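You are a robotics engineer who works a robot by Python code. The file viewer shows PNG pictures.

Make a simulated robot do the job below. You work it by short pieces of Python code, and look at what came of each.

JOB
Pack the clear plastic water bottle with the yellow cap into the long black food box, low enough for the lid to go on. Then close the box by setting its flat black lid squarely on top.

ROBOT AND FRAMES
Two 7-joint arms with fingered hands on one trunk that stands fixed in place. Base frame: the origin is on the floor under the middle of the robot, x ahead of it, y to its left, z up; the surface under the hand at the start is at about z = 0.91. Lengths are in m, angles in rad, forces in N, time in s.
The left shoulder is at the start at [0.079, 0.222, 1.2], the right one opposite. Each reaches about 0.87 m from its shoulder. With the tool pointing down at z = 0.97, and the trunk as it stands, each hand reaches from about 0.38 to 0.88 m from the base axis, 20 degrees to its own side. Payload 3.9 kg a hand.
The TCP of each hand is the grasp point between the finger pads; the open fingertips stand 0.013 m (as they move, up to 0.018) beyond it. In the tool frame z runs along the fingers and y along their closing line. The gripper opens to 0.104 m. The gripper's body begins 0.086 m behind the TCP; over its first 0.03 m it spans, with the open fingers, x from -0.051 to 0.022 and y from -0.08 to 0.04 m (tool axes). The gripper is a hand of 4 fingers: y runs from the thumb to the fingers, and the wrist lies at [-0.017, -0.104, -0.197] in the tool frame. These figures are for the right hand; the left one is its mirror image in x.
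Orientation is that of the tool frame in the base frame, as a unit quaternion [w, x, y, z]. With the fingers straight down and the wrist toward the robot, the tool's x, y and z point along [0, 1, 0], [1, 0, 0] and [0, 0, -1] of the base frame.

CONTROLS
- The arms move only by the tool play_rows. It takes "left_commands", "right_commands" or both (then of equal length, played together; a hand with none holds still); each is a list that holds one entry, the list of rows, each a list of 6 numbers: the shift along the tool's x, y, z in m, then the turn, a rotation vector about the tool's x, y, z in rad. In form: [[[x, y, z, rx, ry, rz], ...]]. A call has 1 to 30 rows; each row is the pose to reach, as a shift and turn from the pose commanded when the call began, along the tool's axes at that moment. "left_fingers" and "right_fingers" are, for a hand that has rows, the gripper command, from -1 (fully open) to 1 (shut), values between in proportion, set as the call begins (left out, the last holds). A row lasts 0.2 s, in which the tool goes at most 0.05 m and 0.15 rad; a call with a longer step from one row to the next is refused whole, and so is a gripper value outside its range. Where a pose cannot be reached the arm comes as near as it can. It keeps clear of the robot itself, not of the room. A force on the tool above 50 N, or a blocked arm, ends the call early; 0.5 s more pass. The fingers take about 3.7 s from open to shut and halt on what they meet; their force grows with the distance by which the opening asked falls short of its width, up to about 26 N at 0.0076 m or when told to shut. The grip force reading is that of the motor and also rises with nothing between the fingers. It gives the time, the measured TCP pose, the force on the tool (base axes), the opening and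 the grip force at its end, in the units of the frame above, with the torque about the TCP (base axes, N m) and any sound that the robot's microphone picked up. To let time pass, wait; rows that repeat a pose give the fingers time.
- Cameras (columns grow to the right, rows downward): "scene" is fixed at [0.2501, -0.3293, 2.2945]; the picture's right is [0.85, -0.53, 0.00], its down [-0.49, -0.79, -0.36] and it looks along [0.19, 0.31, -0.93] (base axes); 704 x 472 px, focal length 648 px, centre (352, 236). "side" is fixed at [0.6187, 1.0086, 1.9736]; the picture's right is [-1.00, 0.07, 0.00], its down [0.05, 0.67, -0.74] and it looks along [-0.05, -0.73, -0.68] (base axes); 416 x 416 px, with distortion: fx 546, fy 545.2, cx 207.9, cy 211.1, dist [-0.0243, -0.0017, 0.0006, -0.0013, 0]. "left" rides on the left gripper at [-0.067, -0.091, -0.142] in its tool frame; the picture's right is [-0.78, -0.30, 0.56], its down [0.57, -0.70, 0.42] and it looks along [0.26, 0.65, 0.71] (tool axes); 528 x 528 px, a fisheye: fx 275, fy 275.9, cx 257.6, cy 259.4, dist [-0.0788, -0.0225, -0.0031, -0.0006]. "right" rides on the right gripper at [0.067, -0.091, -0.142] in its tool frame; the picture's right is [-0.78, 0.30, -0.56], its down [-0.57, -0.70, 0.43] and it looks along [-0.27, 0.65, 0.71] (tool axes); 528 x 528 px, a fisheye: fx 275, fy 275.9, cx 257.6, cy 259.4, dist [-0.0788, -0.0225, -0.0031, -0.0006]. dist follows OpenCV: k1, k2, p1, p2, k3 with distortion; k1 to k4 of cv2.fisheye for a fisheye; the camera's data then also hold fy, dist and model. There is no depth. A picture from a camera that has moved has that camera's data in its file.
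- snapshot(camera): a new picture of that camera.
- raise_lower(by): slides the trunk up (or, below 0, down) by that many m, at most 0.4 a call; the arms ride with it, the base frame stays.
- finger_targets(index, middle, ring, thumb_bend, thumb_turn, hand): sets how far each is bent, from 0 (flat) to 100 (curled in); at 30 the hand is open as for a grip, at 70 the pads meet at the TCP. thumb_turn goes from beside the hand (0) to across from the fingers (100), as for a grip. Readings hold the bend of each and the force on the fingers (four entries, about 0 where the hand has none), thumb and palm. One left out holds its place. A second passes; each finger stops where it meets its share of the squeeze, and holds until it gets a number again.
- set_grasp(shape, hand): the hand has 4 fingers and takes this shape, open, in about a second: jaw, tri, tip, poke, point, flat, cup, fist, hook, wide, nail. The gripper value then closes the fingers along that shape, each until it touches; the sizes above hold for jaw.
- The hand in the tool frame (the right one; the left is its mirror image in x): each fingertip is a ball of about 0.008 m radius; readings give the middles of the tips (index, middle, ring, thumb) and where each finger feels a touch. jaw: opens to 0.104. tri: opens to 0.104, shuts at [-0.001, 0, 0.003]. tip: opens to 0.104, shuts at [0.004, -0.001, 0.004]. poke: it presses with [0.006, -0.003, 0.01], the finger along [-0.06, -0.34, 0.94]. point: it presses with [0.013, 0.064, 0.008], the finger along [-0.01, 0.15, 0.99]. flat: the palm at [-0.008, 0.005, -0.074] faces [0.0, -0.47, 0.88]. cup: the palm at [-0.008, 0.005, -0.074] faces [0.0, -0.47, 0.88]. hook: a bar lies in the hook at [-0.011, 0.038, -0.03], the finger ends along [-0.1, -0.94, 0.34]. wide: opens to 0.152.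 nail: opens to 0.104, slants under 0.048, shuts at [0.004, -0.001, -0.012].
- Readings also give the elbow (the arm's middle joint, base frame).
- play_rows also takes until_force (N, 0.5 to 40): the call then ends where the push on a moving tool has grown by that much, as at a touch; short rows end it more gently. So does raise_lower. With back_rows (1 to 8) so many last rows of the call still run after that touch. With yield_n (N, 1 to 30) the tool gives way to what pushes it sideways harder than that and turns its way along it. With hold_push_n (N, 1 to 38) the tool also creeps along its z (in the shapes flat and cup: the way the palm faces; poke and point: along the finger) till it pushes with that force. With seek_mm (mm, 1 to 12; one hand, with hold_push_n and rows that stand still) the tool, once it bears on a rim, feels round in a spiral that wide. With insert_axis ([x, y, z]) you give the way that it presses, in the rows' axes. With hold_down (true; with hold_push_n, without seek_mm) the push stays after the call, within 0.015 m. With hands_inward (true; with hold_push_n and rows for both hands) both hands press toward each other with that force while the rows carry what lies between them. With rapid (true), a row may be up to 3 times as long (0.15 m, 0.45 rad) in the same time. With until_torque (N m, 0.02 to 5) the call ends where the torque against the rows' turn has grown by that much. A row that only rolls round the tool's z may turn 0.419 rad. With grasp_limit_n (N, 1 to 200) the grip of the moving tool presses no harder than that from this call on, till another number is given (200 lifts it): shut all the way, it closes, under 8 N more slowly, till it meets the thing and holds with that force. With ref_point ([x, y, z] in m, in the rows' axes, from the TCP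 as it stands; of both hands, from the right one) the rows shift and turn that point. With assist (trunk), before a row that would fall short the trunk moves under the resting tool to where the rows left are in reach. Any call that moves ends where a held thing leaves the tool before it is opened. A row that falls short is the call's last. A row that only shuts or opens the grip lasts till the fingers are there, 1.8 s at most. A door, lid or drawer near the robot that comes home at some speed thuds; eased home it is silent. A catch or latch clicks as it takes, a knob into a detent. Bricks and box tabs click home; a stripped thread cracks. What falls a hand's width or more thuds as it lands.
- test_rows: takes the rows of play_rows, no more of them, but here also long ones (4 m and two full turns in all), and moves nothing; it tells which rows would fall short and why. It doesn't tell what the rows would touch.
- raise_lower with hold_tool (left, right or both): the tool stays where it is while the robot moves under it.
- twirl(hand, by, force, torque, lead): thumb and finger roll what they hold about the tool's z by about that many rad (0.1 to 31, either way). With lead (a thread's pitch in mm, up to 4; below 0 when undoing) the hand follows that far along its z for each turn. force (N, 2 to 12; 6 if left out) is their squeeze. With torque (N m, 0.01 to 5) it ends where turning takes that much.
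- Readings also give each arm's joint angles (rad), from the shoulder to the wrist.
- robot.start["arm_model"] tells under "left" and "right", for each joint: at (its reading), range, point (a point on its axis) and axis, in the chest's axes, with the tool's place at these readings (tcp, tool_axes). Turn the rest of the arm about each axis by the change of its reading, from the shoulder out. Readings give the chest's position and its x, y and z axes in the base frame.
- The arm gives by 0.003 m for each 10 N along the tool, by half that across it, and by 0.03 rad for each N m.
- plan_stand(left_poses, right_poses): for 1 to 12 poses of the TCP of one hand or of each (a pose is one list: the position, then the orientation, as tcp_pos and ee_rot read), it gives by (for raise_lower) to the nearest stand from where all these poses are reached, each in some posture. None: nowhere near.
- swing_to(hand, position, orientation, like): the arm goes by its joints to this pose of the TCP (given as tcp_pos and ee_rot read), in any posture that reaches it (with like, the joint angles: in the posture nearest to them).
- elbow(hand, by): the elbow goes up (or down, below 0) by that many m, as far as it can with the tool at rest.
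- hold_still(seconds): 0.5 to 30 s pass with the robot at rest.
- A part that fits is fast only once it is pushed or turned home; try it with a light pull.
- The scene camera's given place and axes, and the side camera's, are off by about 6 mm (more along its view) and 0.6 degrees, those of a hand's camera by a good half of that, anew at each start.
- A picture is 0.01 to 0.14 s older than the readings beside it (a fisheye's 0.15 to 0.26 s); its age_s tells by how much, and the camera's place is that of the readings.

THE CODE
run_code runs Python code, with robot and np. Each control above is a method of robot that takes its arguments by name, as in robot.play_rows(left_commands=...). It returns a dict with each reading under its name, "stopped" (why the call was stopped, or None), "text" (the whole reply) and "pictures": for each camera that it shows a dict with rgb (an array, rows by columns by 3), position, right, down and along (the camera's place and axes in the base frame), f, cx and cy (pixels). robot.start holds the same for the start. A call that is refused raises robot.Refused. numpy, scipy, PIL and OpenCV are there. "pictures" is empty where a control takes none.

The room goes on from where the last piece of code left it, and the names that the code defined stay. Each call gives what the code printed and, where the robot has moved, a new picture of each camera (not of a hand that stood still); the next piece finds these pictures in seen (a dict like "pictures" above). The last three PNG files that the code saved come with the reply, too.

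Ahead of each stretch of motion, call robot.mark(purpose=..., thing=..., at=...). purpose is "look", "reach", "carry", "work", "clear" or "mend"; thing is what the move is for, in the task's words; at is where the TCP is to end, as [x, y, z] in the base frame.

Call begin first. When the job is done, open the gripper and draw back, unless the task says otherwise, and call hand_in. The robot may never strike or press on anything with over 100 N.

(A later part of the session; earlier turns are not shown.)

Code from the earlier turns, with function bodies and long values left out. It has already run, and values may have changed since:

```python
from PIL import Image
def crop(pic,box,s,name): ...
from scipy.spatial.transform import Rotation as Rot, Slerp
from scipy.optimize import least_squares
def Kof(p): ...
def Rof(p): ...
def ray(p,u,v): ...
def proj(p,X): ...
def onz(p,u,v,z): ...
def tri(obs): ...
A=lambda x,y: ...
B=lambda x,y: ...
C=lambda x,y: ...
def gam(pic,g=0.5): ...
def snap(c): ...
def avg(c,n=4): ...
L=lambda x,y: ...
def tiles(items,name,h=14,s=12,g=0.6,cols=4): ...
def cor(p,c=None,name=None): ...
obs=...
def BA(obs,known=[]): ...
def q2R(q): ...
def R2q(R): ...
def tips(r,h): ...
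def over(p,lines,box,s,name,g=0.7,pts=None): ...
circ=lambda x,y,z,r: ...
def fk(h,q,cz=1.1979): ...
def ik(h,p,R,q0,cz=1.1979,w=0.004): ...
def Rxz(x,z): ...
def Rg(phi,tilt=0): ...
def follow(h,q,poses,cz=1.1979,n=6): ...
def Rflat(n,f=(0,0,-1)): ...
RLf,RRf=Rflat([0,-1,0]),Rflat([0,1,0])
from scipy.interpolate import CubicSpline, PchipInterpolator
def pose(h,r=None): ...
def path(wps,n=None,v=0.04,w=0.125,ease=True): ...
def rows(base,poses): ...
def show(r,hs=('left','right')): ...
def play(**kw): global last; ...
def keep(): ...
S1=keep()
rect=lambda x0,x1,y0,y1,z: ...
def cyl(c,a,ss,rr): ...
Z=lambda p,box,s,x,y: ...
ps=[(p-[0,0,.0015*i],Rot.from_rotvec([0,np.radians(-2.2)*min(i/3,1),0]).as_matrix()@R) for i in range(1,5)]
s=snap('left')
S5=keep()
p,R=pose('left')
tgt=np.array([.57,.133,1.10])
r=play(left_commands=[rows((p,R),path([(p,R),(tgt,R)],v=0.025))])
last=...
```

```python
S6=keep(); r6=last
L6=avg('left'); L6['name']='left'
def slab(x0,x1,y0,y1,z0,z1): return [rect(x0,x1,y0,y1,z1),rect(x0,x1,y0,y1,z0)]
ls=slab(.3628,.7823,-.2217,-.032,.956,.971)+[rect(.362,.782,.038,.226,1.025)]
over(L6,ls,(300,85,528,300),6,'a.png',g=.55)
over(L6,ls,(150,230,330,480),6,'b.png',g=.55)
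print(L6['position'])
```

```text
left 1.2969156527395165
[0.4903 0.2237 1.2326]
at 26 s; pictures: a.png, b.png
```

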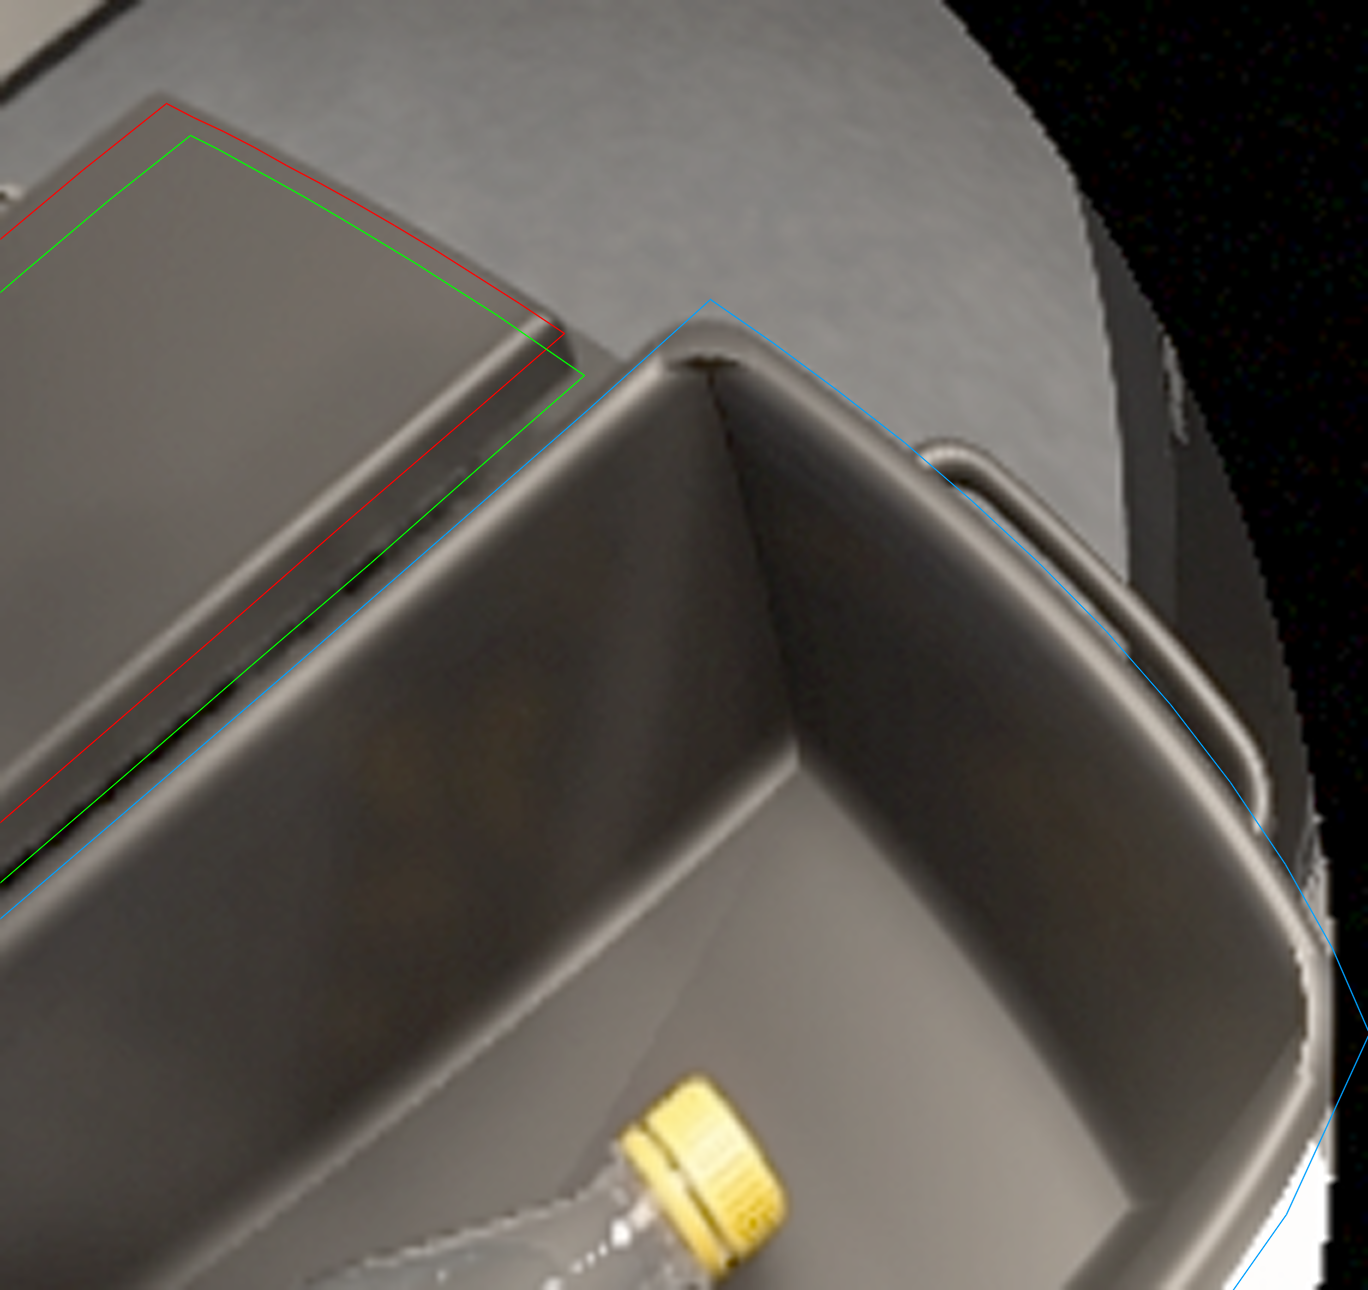

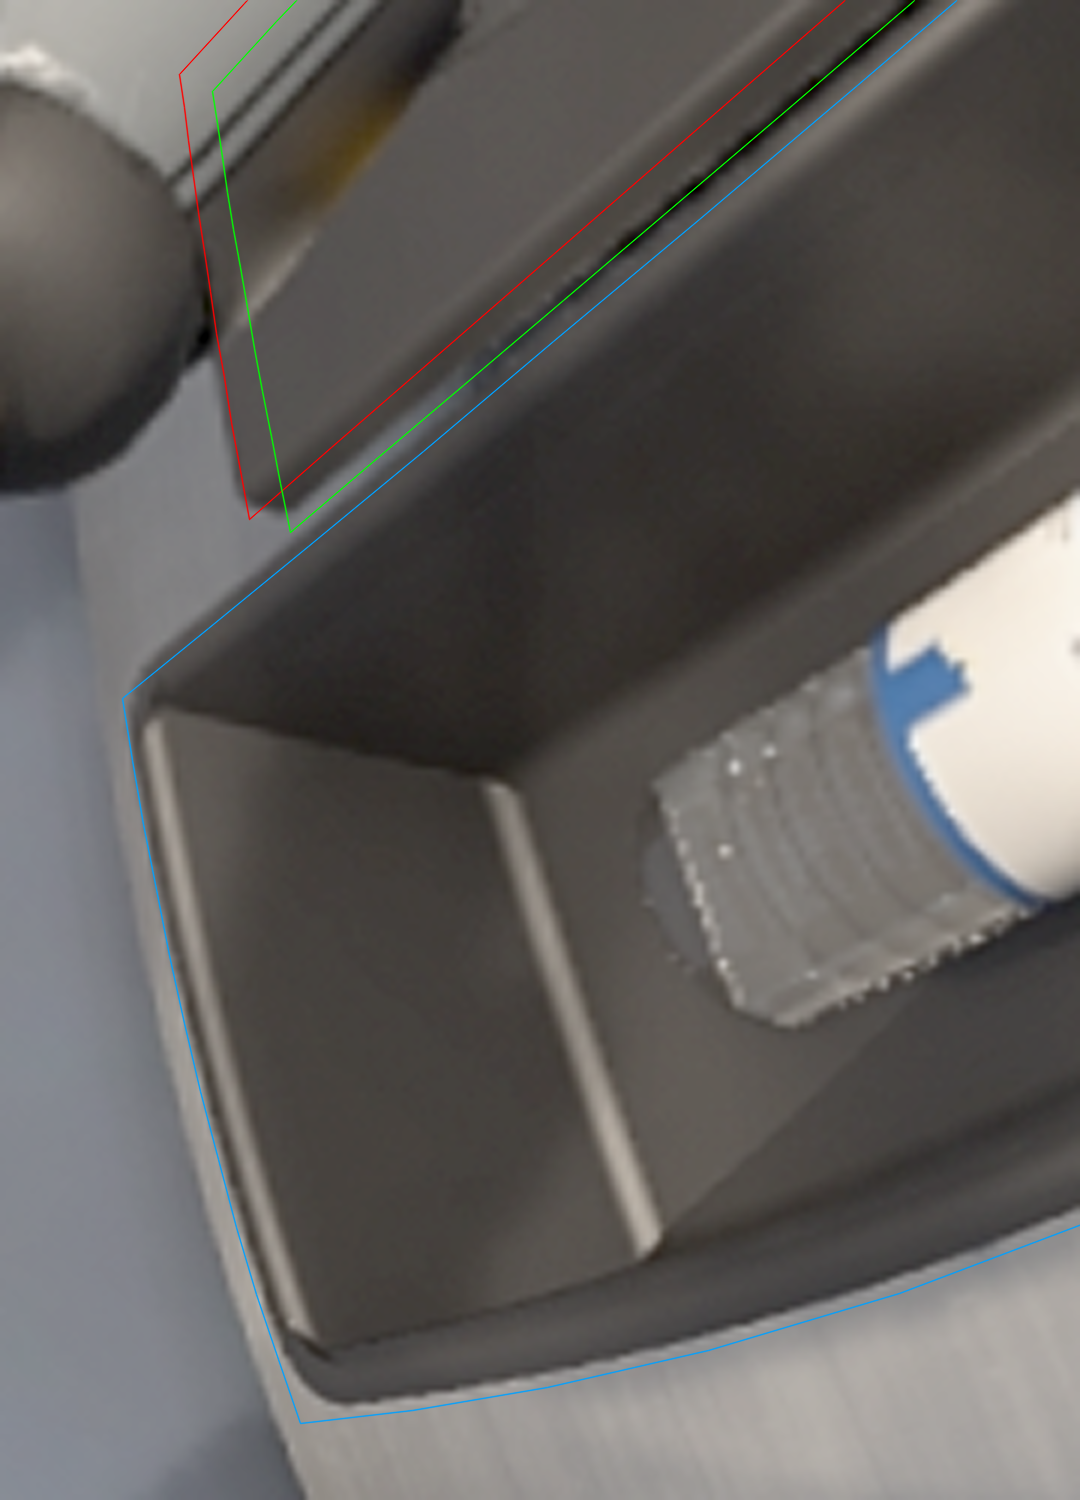

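```python
U=lambda p,box,s,x,y:(p,box[0]+(x+.5)/s-.5,box[1]+(y+.5)/s-.5)
obs['lNR'].append(U(L6,(300,85),6,160,91)); obs['lNL'].append(U(L6,(300,85),6,556,313))
obs['lFL'].append(U(L6,(150,230),6,245,500)); obs['itFR'].append(U(L6,(150,230),6,151,710)); obs['ibFR'].append(U(L6,(150,230),6,503,780))
obs['itNR']=[U(L6,(300,85),6,708,360),U(S5['left'],(0,0),2,690,45)]
obs['ibNR']=[U(L6,(300,85),6,797,758),U(S5['left'],(0,0),2,799,238)]
obs['cap'].append(U(S1['left'],(120,170),4,1118,152))
X=BA(obs)
for k,(bx_,x,y) in {'NLb':((300,85),577,366),'FLb':((150,230),287,516)}.items():
    o,d=ray(cor(L6),*U(L6,bx_,6,x,y)[1:]); yy=(X['lNL'][1]+X['lFL'][1])/2; print(k,o+d*(yy-o[1])/d[1])
```

```text
scene [ 0.0026  0.0018  0.0006 -0.0047  0.0065  0.0029]
side [-0.0016  0.0003  0.0006  0.004   0.0005 -0.0014]
left [-0.0025  0.0003 -0.0026 -0.0055  0.0015 -0.0063]
right [-0.0006  0.0029  0.0016 -0.0068  0.0004  0.0015]
cap [0.4739 0.3468 1.1263] [0.001  0.0007 0.0009] [0.2, 0.2, 0.3, 0.1]
lFL [ 0.7807 -0.0337  0.9718] [0.0019 0.0017 0.0026] [0.3, 0.4, 0.4, 0.0, 0.1]
lFR [ 0.7819 -0.2241  0.97  ] [0.0022 0.0025 0.0031] [0.2, 0.3, 0.4, 0.7]
lNR [ 0.3609 -0.2237  0.9718] [0.0015 0.0023 0.0027] [0.2, 0.3, 0.4, 0.1]
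lNL [ 0.3605 -0.0337  0.9734] [0.0013 0.0016 0.0026] [0.2, 0.4, 0.1]
ibFL [0.755  0.1992 0.9212] [0.0101 0.0096 0.0238] [0.3, 0.4]
ibFR [0.7561 0.06   0.9241] [0.0024 0.0021 0.0034] [0.5, 0.5, 0.2]
itFL [0.7681 0.2128 1.0226] [0.0018 0.0015 0.0024] [0.3, 0.3, 0.1]
itFR [0.7682 0.0505 1.0269] [0.0024 0.002  0.0027] [0.1, 0.4, 0.3]
cNR [ 0.3309 -0.2798  0.9079] [0.0026 0.0043 0.0058] [0.2, 0.2]
cFR [ 0.9484 -0.2814  0.9088] [0.0036 0.0038 0.0042] [0.9, 0.9, 0.3]
itNR [0.3728 0.0502 1.0249] [0.0012 0.0015 0.0019] [1.3, 1.1]
ibNR [0.3912 0.0678 0.9286] [0.0013 0.0018 0.0025] [0.7, 0.5]
NLb [ 0.3614 -0.0337  0.9554]
FLb [ 0.7815 -0.0337  0.9555]
at 26 s; pictures: none, as the robot has not moved
```

```python
tipL=np.array([.0105,.1046,-.0185]);tipR=tipL*[-1,1,1]
LC=np.array([.571,-.1288]); hw=.095
def Rz(a): return Rot.from_rotvec([0,0,a]).as_matrix()
def mk(h,yaw,Rf,tip,wp,N=30,nrot=26):
    p0,R0=pose(h); t0=p0+R0@tip
    rel=Rot.from_matrix((Rz(yaw)@R0).T@Rf).as_rotvec()
    sp=np.r_[.4,.8,np.ones(nrot-4),.8,.4,np.zeros(N-nrot)]; ss=np.cumsum(sp)/sp.sum()
    cs=PchipInterpolator([0]+[k for k,_ in wp],np.array([t0]+[x for _,x in wp]))
    out=[]
    for i,s in enumerate(ss):
        R=Rz(yaw*s)@R0@Rot.from_rotvec(rel*s).as_matrix(); out.append((cs(i+1)-R@tip,R))
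    return out
print(pose('left')[0]+pose('left')[1]@tipL,pose('right')[0]+pose('right')[1]@tipR)
yL=LC[1]+hw+.022; yR=LC[1]-hw-.022
pl=mk('left',np.pi,RLf,tipL,[(10,[.655,.06,1.11]),(18,[.64,.05,1.085]),(25,[.576,yL+.003,1.04]),(27,[.571,yL,1.01]),(30,[.571,yL,.985])])
pr=mk('right',-np.pi/2,RRf,tipR,[(3,[.70,-.105,1.31]),(12,[.66,-.20,1.19]),(25,[.573,yR,1.04]),(27,[.571,yR,1.01]),(30,[.571,yR,.985])])
hL=np.array([[-.016,.095,-.024],[.0105,.1046,-.0185],[.039,.096,-.025],[-.041,.056,-.046],[-.04,0,-.07],[.04,0,-.07],[.017,-.06,-.13],[.017,-.104,-.197],[-.067,-.091,-.142]]); hR=hL*[-1,1,1]
ql=np.array(last['left_joint angles']);qr=np.array(last['right_joint angles'])
for (a,Ra),(c,Rc) in zip(pl,pr):
    WL=a+hL@Ra.T; WR=c+hR@Rc.T
    ql,e1=ik('left',a,Ra,ql); qr,e2=ik('right',c,Rc,qr)
    db=np.hypot(np.maximum(.036-WL[:,1],0),np.maximum(WL[:,2]-1.026,0)).min()
    print(round(float(np.linalg.norm(WL[:,None]-WR[None],axis=2).min()),3),round(float(db),3),WL[7].round(2),WR[7].round(2),ql.round(2),qr.round(2))
rl,rr=rows(pose('left'),pl),rows(pose('right'),pr)
for pp in (pl,pr): print(max(Rot.from_matrix(x[1].T@y[1]).magnitude() for x,y in zip(pp[:-1],pp[1:])),max(np.linalg.norm(x[0]-y[0]) for x,y in zip(pp[:-1],pp[1:])))
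print(robot.test_rows(left_commands=[rl],right_commands=[rr])['text'])
```

```text
[0.5796 0.0279 1.1203] [ 0.7048 -0.0942  1.3228]
0.238 0.094 [0.57 0.24 1.3 ] [ 0.5 -0.1  1.5] [ 0.94  0.86 -0.37  1.78  1.63 -1.61 -0.63] [ 1.6   0.83 -0.73  1.67  1.2  -1.88  1.04]
0.238 0.094 [0.56 0.23 1.31] [ 0.5  -0.09  1.51] [ 0.97  0.93 -0.44  1.81  1.62 -1.56 -0.52] [ 1.69  0.88 -0.86  1.64  1.31 -1.84  1.11]
0.238 0.093 [0.55 0.22 1.32] [ 0.51 -0.09  1.51] [ 1.01  0.99 -0.51  1.86  1.59 -1.52 -0.36] [ 1.78  0.91 -0.98  1.6   1.41 -1.81  1.17]
0.239 0.092 [0.54 0.21 1.32] [ 0.52 -0.08  1.51] [ 1.06  1.03 -0.58  1.89  1.55 -1.5  -0.19] [ 1.86  0.92 -1.09  1.56  1.5  -1.79  1.23]
0.229 0.091 [0.53 0.19 1.33] [ 0.53 -0.08  1.51] [ 1.13  1.06 -0.67  1.91  1.52 -1.5  -0.03] [ 1.93  0.93 -1.19  1.54  1.58 -1.77  1.28]
0.214 0.09 [0.53 0.17 1.34] [ 0.53 -0.09  1.5 ] [ 1.21  1.07 -0.75  1.92  1.5  -1.52  0.14] [ 1.97  0.95 -1.27  1.52  1.66 -1.76  1.32]
0.199 0.089 [0.53 0.16 1.34] [ 0.54 -0.09  1.49] [ 1.29  1.07 -0.84  1.91  1.5  -1.54  0.3 ] [ 2.01  0.96 -1.35  1.51  1.72 -1.74  1.37]
0.187 0.087 [0.53 0.14 1.35] [ 0.55 -0.1   1.48] [ 1.38  1.05 -0.93  1.89  1.51 -1.57  0.45] [ 2.03  0.98 -1.41  1.51  1.78 -1.73  1.41]
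0.176 0.086 [0.53 0.12 1.35] [ 0.56 -0.11  1.47] [ 1.47  1.03 -1.02  1.85  1.54 -1.6   0.6 ] [ 2.04  0.99 -1.46  1.5   1.83 -1.72  1.45]
0.167 0.084 [0.54 0.1  1.36] [ 0.57 -0.12  1.46] [ 1.56  0.99 -1.1   1.81  1.59 -1.62  0.74] [ 2.05  1.   -1.5   1.5   1.88 -1.71  1.49]
0.158 0.082 [0.55 0.08 1.36] [ 0.57 -0.13  1.46] [ 1.65  0.96 -1.18  1.76  1.65 -1.64  0.88] [ 2.05  1.01 -1.53  1.49  1.92 -1.7   1.53]
0.143 0.08 [0.55 0.06 1.36] [ 0.58 -0.14  1.45] [ 1.72  0.91 -1.26  1.69  1.72 -1.65  1.  ] [ 2.04  1.01 -1.55  1.48  1.96 -1.7   1.58]
0.128 0.077 [0.57 0.05 1.36] [ 0.59 -0.15  1.44] [ 1.78  0.86 -1.32  1.62  1.79 -1.66  1.11] [ 2.03  1.02 -1.57  1.46  2.   -1.69  1.62]
0.114 0.074 [0.58 0.04 1.36] [ 0.59 -0.16  1.43] [ 1.83  0.82 -1.37  1.54  1.86 -1.66  1.22] [ 2.02  1.03 -1.58  1.46  2.04 -1.68  1.67]
0.102 0.071 [0.59 0.03 1.36] [ 0.6  -0.17  1.42] [ 1.86  0.77 -1.41  1.46  1.93 -1.66  1.32] [ 2.01  1.05 -1.58  1.46  2.07 -1.67  1.72]
0.094 0.067 [0.6  0.03 1.36] [ 0.6  -0.18  1.41] [ 1.88  0.73 -1.43  1.39  1.99 -1.67  1.41] [ 1.99  1.07 -1.58  1.48  2.1  -1.66  1.77]
0.093 0.063 [0.61 0.03 1.36] [ 0.6  -0.19  1.4 ] [ 1.89  0.7  -1.45  1.32  2.04 -1.67  1.51] [ 1.97  1.1  -1.58  1.49  2.13 -1.64  1.82]
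0.102 0.059 [0.62 0.03 1.36] [ 0.6  -0.21  1.4 ] [ 1.89  0.67 -1.45  1.27  2.08 -1.66  1.62] [ 1.95  1.14 -1.57  1.52  2.15 -1.62  1.87]
0.119 0.055 [0.62 0.03 1.35] [ 0.59 -0.22  1.39] [ 1.88  0.66 -1.45  1.24  2.12 -1.64  1.73] [ 1.92  1.17 -1.56  1.54  2.17 -1.6   1.93]
0.137 0.05 [0.62 0.03 1.35] [ 0.59 -0.24  1.37] [ 1.87  0.67 -1.44  1.25  2.15 -1.6   1.87] [ 1.89  1.21 -1.54  1.57  2.19 -1.57  1.97]
0.157 0.045 [0.62 0.03 1.34] [ 0.59 -0.25  1.36] [ 1.85  0.69 -1.42  1.29  2.17 -1.55  2.01] [ 1.86  1.25 -1.53  1.6   2.21 -1.54  2.02]
0.18 0.044 [0.61 0.03 1.34] [ 0.58 -0.26  1.35] [ 1.84  0.72 -1.41  1.35  2.17 -1.47  2.17] [ 1.82  1.29 -1.51  1.64  2.22 -1.5   2.07]
0.198 0.044 [0.6  0.04 1.33] [ 0.58 -0.28  1.34] [ 1.82  0.75 -1.4   1.44  2.17 -1.38  2.32] [ 1.78  1.33 -1.49  1.67  2.23 -1.45  2.11]
0.21 0.046 [0.58 0.04 1.32] [ 0.57 -0.29  1.32] [ 1.81  0.8  -1.41  1.53  2.15 -1.28  2.48] [ 1.73  1.37 -1.47  1.7   2.24 -1.4   2.15]
0.221 0.047 [0.57 0.05 1.31] [ 0.57 -0.3   1.31] [ 1.79  0.84 -1.42  1.6   2.12 -1.19  2.6 ] [ 1.68  1.4  -1.45  1.73  2.24 -1.35  2.18]
0.227 0.046 [0.57 0.05 1.29] [ 0.57 -0.3   1.29] [ 1.78  0.86 -1.44  1.66  2.09 -1.12  2.66] [ 1.64  1.41 -1.44  1.75  2.22 -1.31  2.19]
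0.226 0.046 [0.56 0.05 1.28] [ 0.56 -0.3   1.28] [ 1.76  0.85 -1.46  1.67  2.07 -1.1   2.67] [ 1.6   1.41 -1.43  1.76  2.2  -1.28  2.19]
0.226 0.046 [0.56 0.05 1.27] [ 0.56 -0.3   1.27] [ 1.74  0.85 -1.46  1.68  2.05 -1.08  2.67] [ 1.57  1.41 -1.41  1.77  2.19 -1.27  2.19]
0.226 0.046 [0.56 0.05 1.26] [ 0.56 -0.3   1.26] [ 1.73  0.85 -1.47  1.69  2.04 -1.06  2.67] [ 1.54  1.41 -1.4   1.78  2.17 -1.26  2.19]
0.226 0.046 [0.56 0.05 1.25] [ 0.56 -0.3   1.25] [ 1.72  0.84 -1.48  1.69  2.03 -1.06  2.67] [ 1.51  1.4  -1.39  1.78  2.16 -1.25  2.19]
0.13863403271968908 0.015413755161811427
0.07809603477619041 0.014572603327912891
left hand would fall short: row 25, 26, 27, 28, 29, 30 (row 25: joint 7 at its end (1 is at the shoulder); short by 0.001 m and 0.506 rad; another posture of the arm reaches the last pose; with assist the robot looks for a place from which the rows are in reach)
left fingertips at the last pose, as now bent (base frame): [[0.594, -0.011, 0.995], [0.567, -0.011, 0.984], [0.539, -0.01, 0.993], [0.619, -0.01, 1.04]]
right fingertips at the last pose, as now bent (base frame): [[0.598, -0.246, 0.997], [0.571, -0.242, 0.988], [0.544, -0.243, 0.996], [0.632, -0.244, 1.046]]
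at 26 s; pictures: scene, side
```

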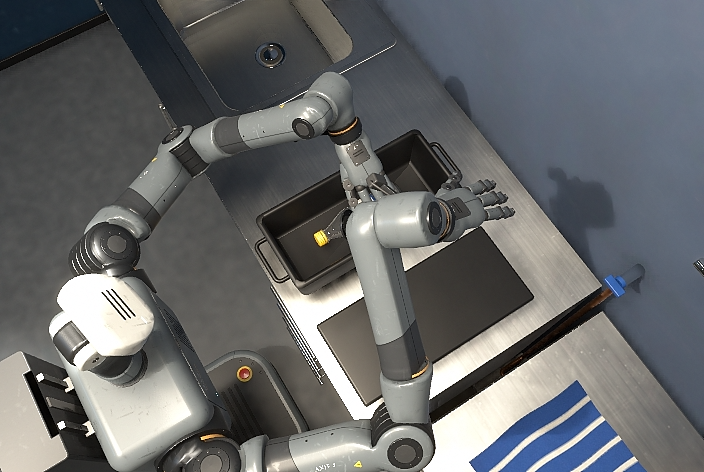

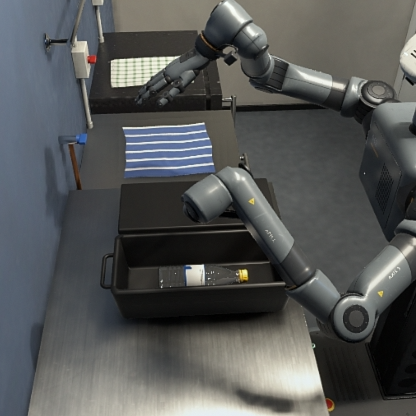

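```python
def Rfl(h,al,inw=0):
    a=np.radians(al); R=Rflat([0,-1 if h=='left' else 1,0],[np.sin(a),0,-np.cos(a)])
    return Rot.from_rotvec([np.radians(inw)*(-1 if h=='left' else 1),0,0]).as_matrix()@R
def ike(h,p,R,q0,ez,cz):
    def f(q):
        pp,RR,J=fk(h,q,cz); return np.r_[pp-p,0.3*Rot.from_matrix(RR.T@R).as_rotvec(),0.3*(J[3][2]-ez)]
    s=least_squares(f,q0); return s.x
for cz in (1.198,1.4):
  for al in (0,20):
    R=Rfl('left',al)
    for z in (.96,1.06):
      for de in (-.12,-.06,0,.06):
        print(cz,al,z,de,ike('left',np.array([.58,-.025,z])-R@tipL,R,np.array([1.5,.6,-1.2,1.6,1.7,-1.2,2.6]),cz+de,cz).round(2))
RL,RR=Rfl('left',20),Rfl('right',20)
pl=mk('left',np.pi,RL,tipL,[(10,[.655,.08,1.11]),(18,[.65,.07,1.085]),(25,[.59,yL+.003,1.04]),(27,[.586,yL,1.01]),(30,[.586,yL,.985])])
pr=mk('right',-np.pi/2,RR,tipR,[(3,[.70,-.115,1.31]),(12,[.66,-.25,1.19]),(25,[.588,yR,1.04]),(27,[.586,yR,1.01]),(30,[.586,yR,.985])])
rl,rr=rows(pose('left'),pl),rows(pose('right'),pr)
print(robot.test_rows(left_commands=[rl],right_commands=[rr])['text'])
def ext(pp,sg):
    p,R=pp[-1]; return pp[2::3]+[(p+d,R) for d in ([0,sg*.014,-.022],[0,sg*.014,.07],[0,.13+sg*.014,.07],[0,.26+sg*.014,.07],[0,.26+sg*.014,.05])]
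print(robot.test_rows(left_commands=[rows(pose('left'),ext(pl,-1))],right_commands=[rows(pose('right'),ext(pr,1))])['text'])
```

```text
1.198 0 0.96 -0.12 [ 1.01  0.34 -0.59  1.61  1.2  -1.73  2.69]
1.198 0 0.96 -0.06 [ 1.17  0.57 -0.84  1.63  1.46 -1.49  2.75]
1.198 0 0.96 0 [ 1.36  0.7  -1.09  1.64  1.68 -1.29  2.75]
1.198 0 0.96 0.06 [ 1.58  0.77 -1.37  1.64  1.89 -1.1   2.7 ]
1.198 0 1.06 -0.12 [ 1.11 -0.13 -0.07  1.49  0.69 -2.19  2.51]
1.198 0 1.06 -0.06 [ 1.21  0.37 -0.52  1.56  1.35 -1.83  2.77]
1.198 0 1.06 0 [ 1.37  0.6  -0.79  1.58  1.63 -1.59  2.79]
1.198 0 1.06 0.06 [ 1.56  0.74 -1.06  1.58  1.86 -1.39  2.76]
1.198 20 0.96 -0.12 [ 0.94  0.58 -0.81  1.99  0.98 -1.45  2.81]
1.198 20 0.96 -0.06 [ 1.11  0.74 -1.    2.01  1.12 -1.26  2.91]
1.198 20 0.96 0 [ 1.32  0.86 -1.22  2.03  1.23 -1.08  2.99]
1.198 20 0.96 0.06 [ 1.55  0.92 -1.46  2.04  1.33 -0.89  3.05]
1.198 20 1.06 -0.12 [ 1.    0.35 -0.53  1.94  0.96 -1.8   2.75]
1.198 20 1.06 -0.06 [ 1.14  0.61 -0.71  1.97  1.19 -1.57  2.86]
1.198 20 1.06 0 [ 1.31  0.78 -0.91  1.99  1.35 -1.37  2.92]
1.198 20 1.06 0.06 [ 1.52  0.91 -1.14  2.    1.49 -1.18  2.95]
1.4 0 0.96 -0.12 [ 1.01  0.49 -1.14  1.45  1.34 -1.12  2.59]
1.4 0 0.96 -0.06 [ 1.23  0.57 -1.44  1.46  1.58 -0.91  2.62]
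1.4 0 0.96 0 [ 1.48  0.55 -1.74  1.45  1.88 -0.7   2.57]
1.4 0 0.96 0.06 [ 1.75  0.41 -2.09  1.37  2.47 -0.52  2.28]
1.4 0 1.06 -0.12 [ 0.98  0.48 -0.88  1.58  1.28 -1.41  2.66]
1.4 0 1.06 -0.06 [ 1.18  0.62 -1.14  1.6   1.5  -1.19  2.7 ]
1.4 0 1.06 0 [ 1.4   0.69 -1.4   1.6   1.71 -1.    2.69]
1.4 0 1.06 0.06 [ 1.64  0.68 -1.69  1.59  1.98 -0.81  2.62]
1.4 20 0.96 -0.12 [ 0.96  0.66 -1.37  1.77  0.81 -0.86  2.95]
1.4 20 0.96 -0.06 [ 1.2   0.7  -1.64  1.78  0.85 -0.68  3.15]
1.4 20 0.96 0 [ 1.46  0.67 -1.94  1.78  0.82 -0.48  3.41]
1.4 20 0.96 0.06 [ 1.72  0.54 -2.29  1.72  0.48 -0.21  4.02]
1.4 20 1.06 -0.12 [ 0.92  0.67 -1.08  1.93  0.9  -1.15  2.86]
1.4 20 1.06 -0.06 [ 1.13  0.77 -1.31  1.95  0.99 -0.97  2.99]
1.4 20 1.06 0 [ 1.37  0.82 -1.56  1.96  1.06 -0.79  3.11]
1.4 20 1.06 0.06 [ 1.62  0.81 -1.83  1.96  1.1  -0.59  3.26]
every row is in reach
left fingertips at the last pose, as now bent (base frame): [[0.604, -0.011, 1.003], [0.582, -0.011, 0.983], [0.553, -0.01, 0.983], [0.612, -0.01, 1.054]]
right fingertips at the last pose, as now bent (base frame): [[0.608, -0.246, 1.005], [0.585, -0.242, 0.988], [0.557, -0.243, 0.986], [0.623, -0.244, 1.063]]
every row is in reach
left fingertips at the last pose, as now bent (base frame): [[0.605, 0.235, 1.054], [0.583, 0.235, 1.034], [0.554, 0.236, 1.033], [0.613, 0.236, 1.104]]
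right fingertips at the last pose, as now bent (base frame): [[0.608, 0.028, 1.055], [0.586, 0.033, 1.037], [0.557, 0.031, 1.036], [0.623, 0.031, 1.112]]
at 26 s; pictures: scene, side
```

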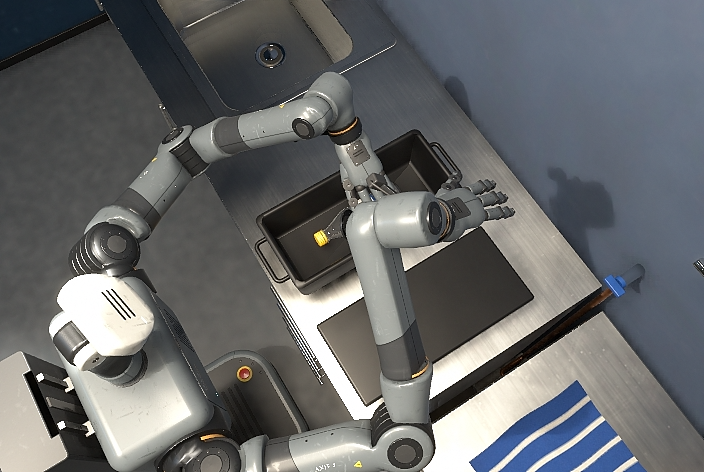

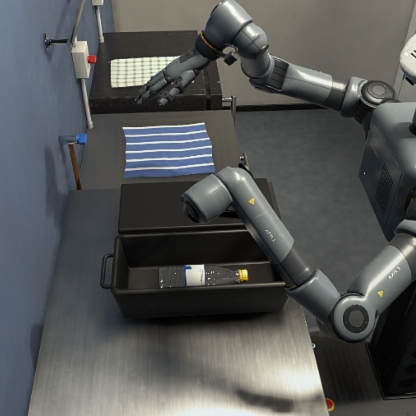

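```python
def rows(base,poses):
    p0,R0=base; out=[]; prev=np.zeros(3)
    for p,R in poses:
        v=Rot.from_matrix(R0.T@R).as_rotvec(); n=np.linalg.norm(v)
        if n>1:
            v2=v*(1-2*np.pi/n)
            if np.linalg.norm(v2-prev)<np.linalg.norm(v-prev): v=v2
        prev=v; out.append([float(x) for x in np.r_[R0.T@(p-p0),v]])
    return out
RL,RR=Rfl('left',0),Rfl('right',0)
pl=mk('left',np.pi,RL,tipL,[(10,[.645,.075,1.11]),(18,[.63,.06,1.085]),(25,[.576,yL+.003,1.04]),(27,[.571,yL,1.01]),(30,[.571,yL,.98])])
pr=mk('right',-np.pi/2,RR,tipR,[(3,[.70,-.115,1.31]),(13,[.65,-.25,1.18]),(25,[.573,yR,1.04]),(27,[.571,yR,1.01]),(30,[.571,yR,.98])])
rl,rr=rows(pose('left'),pl),rows(pose('right'),pr)
print(np.array(rl)[20:27])
print([round(float(np.linalg.norm((a+hL@Ra.T)[:,None]-(c+hR@Rc.T)[None],axis=2).min()),3) for (a,Ra),(c,Rc) in zip(pl,pr)])
print([round(float(np.linalg.norm((a+hL[7]@Ra.T)-(c+hR[7]@Rc.T))),3) for (a,Ra),(c,Rc) in zip(pl,pr)])
print(robot.test_rows(left_commands=[rl],right_commands=[rr])['text'])
print(robot.test_rows(left_commands=[rows(pose('left'),ext(pl,-1))],right_commands=[rows(pose('right'),ext(pr,1))])['text'])
```

```text
[[ 0.0098  0.1754 -0.0384  0.4808 -1.1805 -2.3861]
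 [ 0.0106  0.1892 -0.0356  0.4252 -1.2876 -2.4807]
 [ 0.0114  0.2002 -0.0318  0.3562 -1.397  -2.57  ]
 [ 0.013   0.207  -0.0268  0.2728 -1.5078 -2.6532]
 [ 0.0144  0.2088 -0.02    0.195  -1.597  -2.7148]
 [ 0.0129  0.209  -0.0069  0.1522 -1.6415 -2.7438]
 [ 0.0096  0.2099  0.0085  0.1522 -1.6415 -2.7438]]
[0.241, 0.244, 0.248, 0.253, 0.256, 0.247, 0.24, 0.233, 0.225, 0.211, 0.196, 0.181, 0.165, 0.149, 0.136, 0.128, 0.125, 0.131, 0.141, 0.154, 0.169, 0.187, 0.201, 0.21, 0.221, 0.227, 0.226, 0.226, 0.226, 0.226]
[0.404, 0.394, 0.379, 0.365, 0.353, 0.341, 0.33, 0.32, 0.311, 0.301, 0.292, 0.283, 0.272, 0.263, 0.259, 0.259, 0.263, 0.272, 0.281, 0.29, 0.298, 0.308, 0.319, 0.333, 0.346, 0.353, 0.352, 0.352, 0.352, 0.352]
every row is in reach
left fingertips at the last pose, as now bent (base frame): [[0.594, -0.011, 0.99], [0.567, -0.011, 0.979], [0.539, -0.01, 0.988], [0.619, -0.01, 1.035]]
right fingertips at the last pose, as now bent (base frame): [[0.598, -0.246, 0.992], [0.571, -0.242, 0.983], [0.544, -0.243, 0.991], [0.632, -0.244, 1.041]]
every row is in reach
left fingertips at the last pose, as now bent (base frame): [[0.595, 0.235, 1.04], [0.568, 0.235, 1.029], [0.54, 0.236, 1.039], [0.62, 0.235, 1.085]]
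right fingertips at the last pose, as now bent (base frame): [[0.598, 0.028, 1.041], [0.571, 0.033, 1.032], [0.544, 0.031, 1.041], [0.632, 0.031, 1.09]]
at 26 s; pictures: scene, side
```

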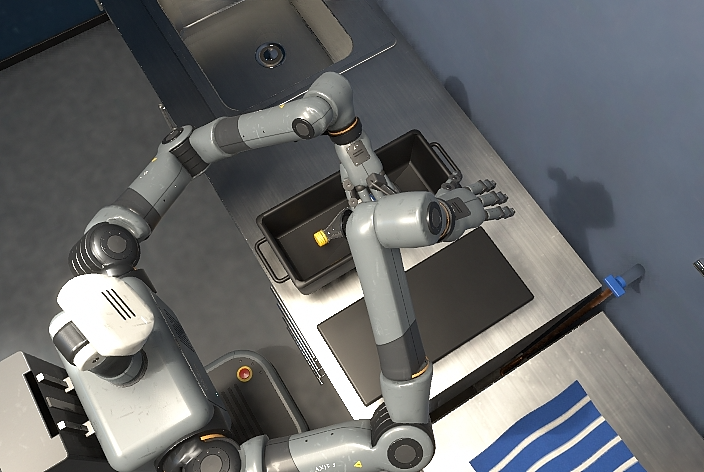

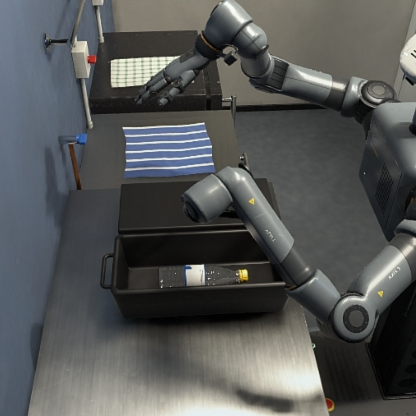

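```python
robot.mark(purpose='reach',thing='flat black lid',at=pr[-1][0].tolist())
r=play(left_commands=[rl],right_commands=[rr]); show(r); print(tips(r,'left'),tips(r,'right'))
```

```text
t 32.2 stopped None
left {'tcp_pos': [0.5787, -0.0762, 1.0607], 'ee_rot': [-0.004, 0.002, 0.858, -0.514], 'ft_force': [-0.6, -0.2, 0.0], 'ft_torque': [0.01, 0.0, -0.04], 'width': 0.0961, 'grip_force': 0.1, 'shape': 'flat', 'bend': [0.0, 0.0, 0.0, 70.0, 1.0], 'finger forces': [0.1, 0.0, 0.0, 0.0, 0.0, 0.0], 'fingertips': [[-0.0166, 0.0941, -0.0256], [0.0105, 0.1046, -0.0185], [0.039, 0.0964, -0.0248], [-0.0408, 0.056, -0.0465]], 'joint angles': [1.496, 0.815, -1.225, 1.712, 1.831, -1.206, 2.737], 'elbow': [0.3551, 0.3352, 1.2413]}
right {'tcp_pos': [0.5817, -0.1815, 1.0645], 'ee_rot': [-0.515, 0.857, 0.001, 0.001], 'ft_force': [0.5, 0.7, -0.3], 'ft_torque': [0.01, 0.0, 0.01], 'width': 0.0, 'grip_force': 0.0, 'shape': 'flat', 'bend': [0.0, 0.0, 0.0, 70.0, 2.0], 'finger forces': [0.1, 0.0, 0.0, 0.0, 0.0, 0.0], 'fingertips': [[0.0167, 0.0961, -0.0245], [-0.0113, 0.1057, -0.0197], [-0.0386, 0.0964, -0.0231], [0.0406, 0.0561, -0.0463]], 'joint angles': [1.379, 1.393, -1.23, 1.791, 2.093, -1.288, 2.22], 'elbow': [0.2487, -0.4549, 1.2669]}
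["left joints allow a turn about the tool's z of: [6.283, -1.047]", "right joints allow a turn about the tool's z of: [1.396, -1.396]", 'trunk travel left (down, up): [-0.651, 0.289]', 'chest position: [0.0005, -0.0006, 1.198]']
[[ 0.5955 -0.0094  0.9897]
 [ 0.5683 -0.0105  0.9773]
 [ 0.5399 -0.0086  0.9876]
 [ 0.6199 -0.0091  1.0331]] [[ 0.5986 -0.2482  0.9912]
 [ 0.5707 -0.2485  0.9804]
 [ 0.5433 -0.2472  0.9901]
 [ 0.6224 -0.2487  1.0368]]
at 32 s; pictures: scene, right, left, side
```

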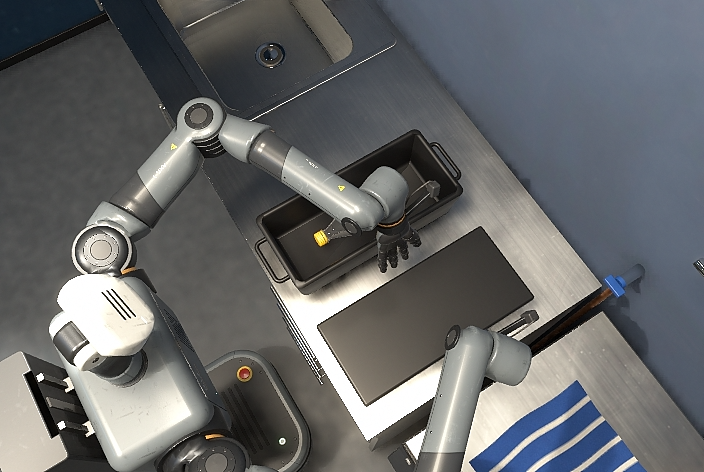

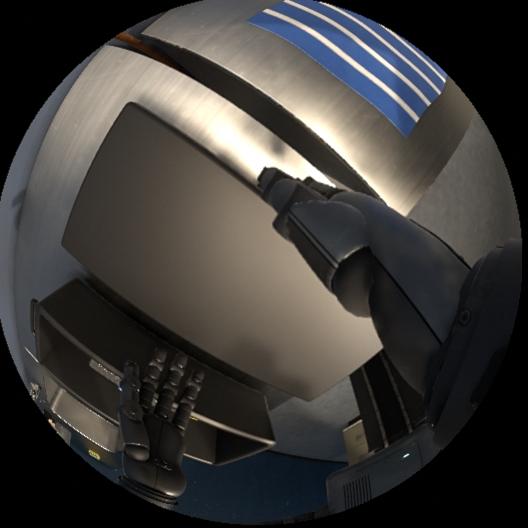

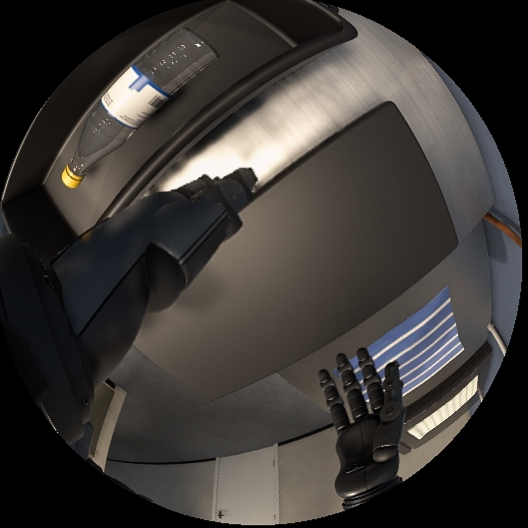

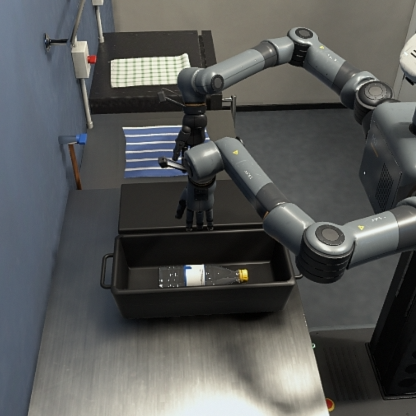

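```python
S7=keep(); r7=last
ls=slab(.3607,.7813,-.2239,-.0337,.9555,.972)+[rect(.3605,.7805,.0365,.2265,1.026)]
T=np.vstack([tips(last,'left'),tips(last,'right')])
over(S7['right'],ls,(20,80,400,480),3.5,'a.png',g=.5,pts=T)
over(S7['left'],ls,(110,0,490,420),3.5,'b.png',g=.5,pts=T)
over(S7['scene'],ls,(240,110,560,420),4,'c.png',g=.7,pts=T)
```

```text
at 32 s; pictures: a.png, b.png, c.png
```

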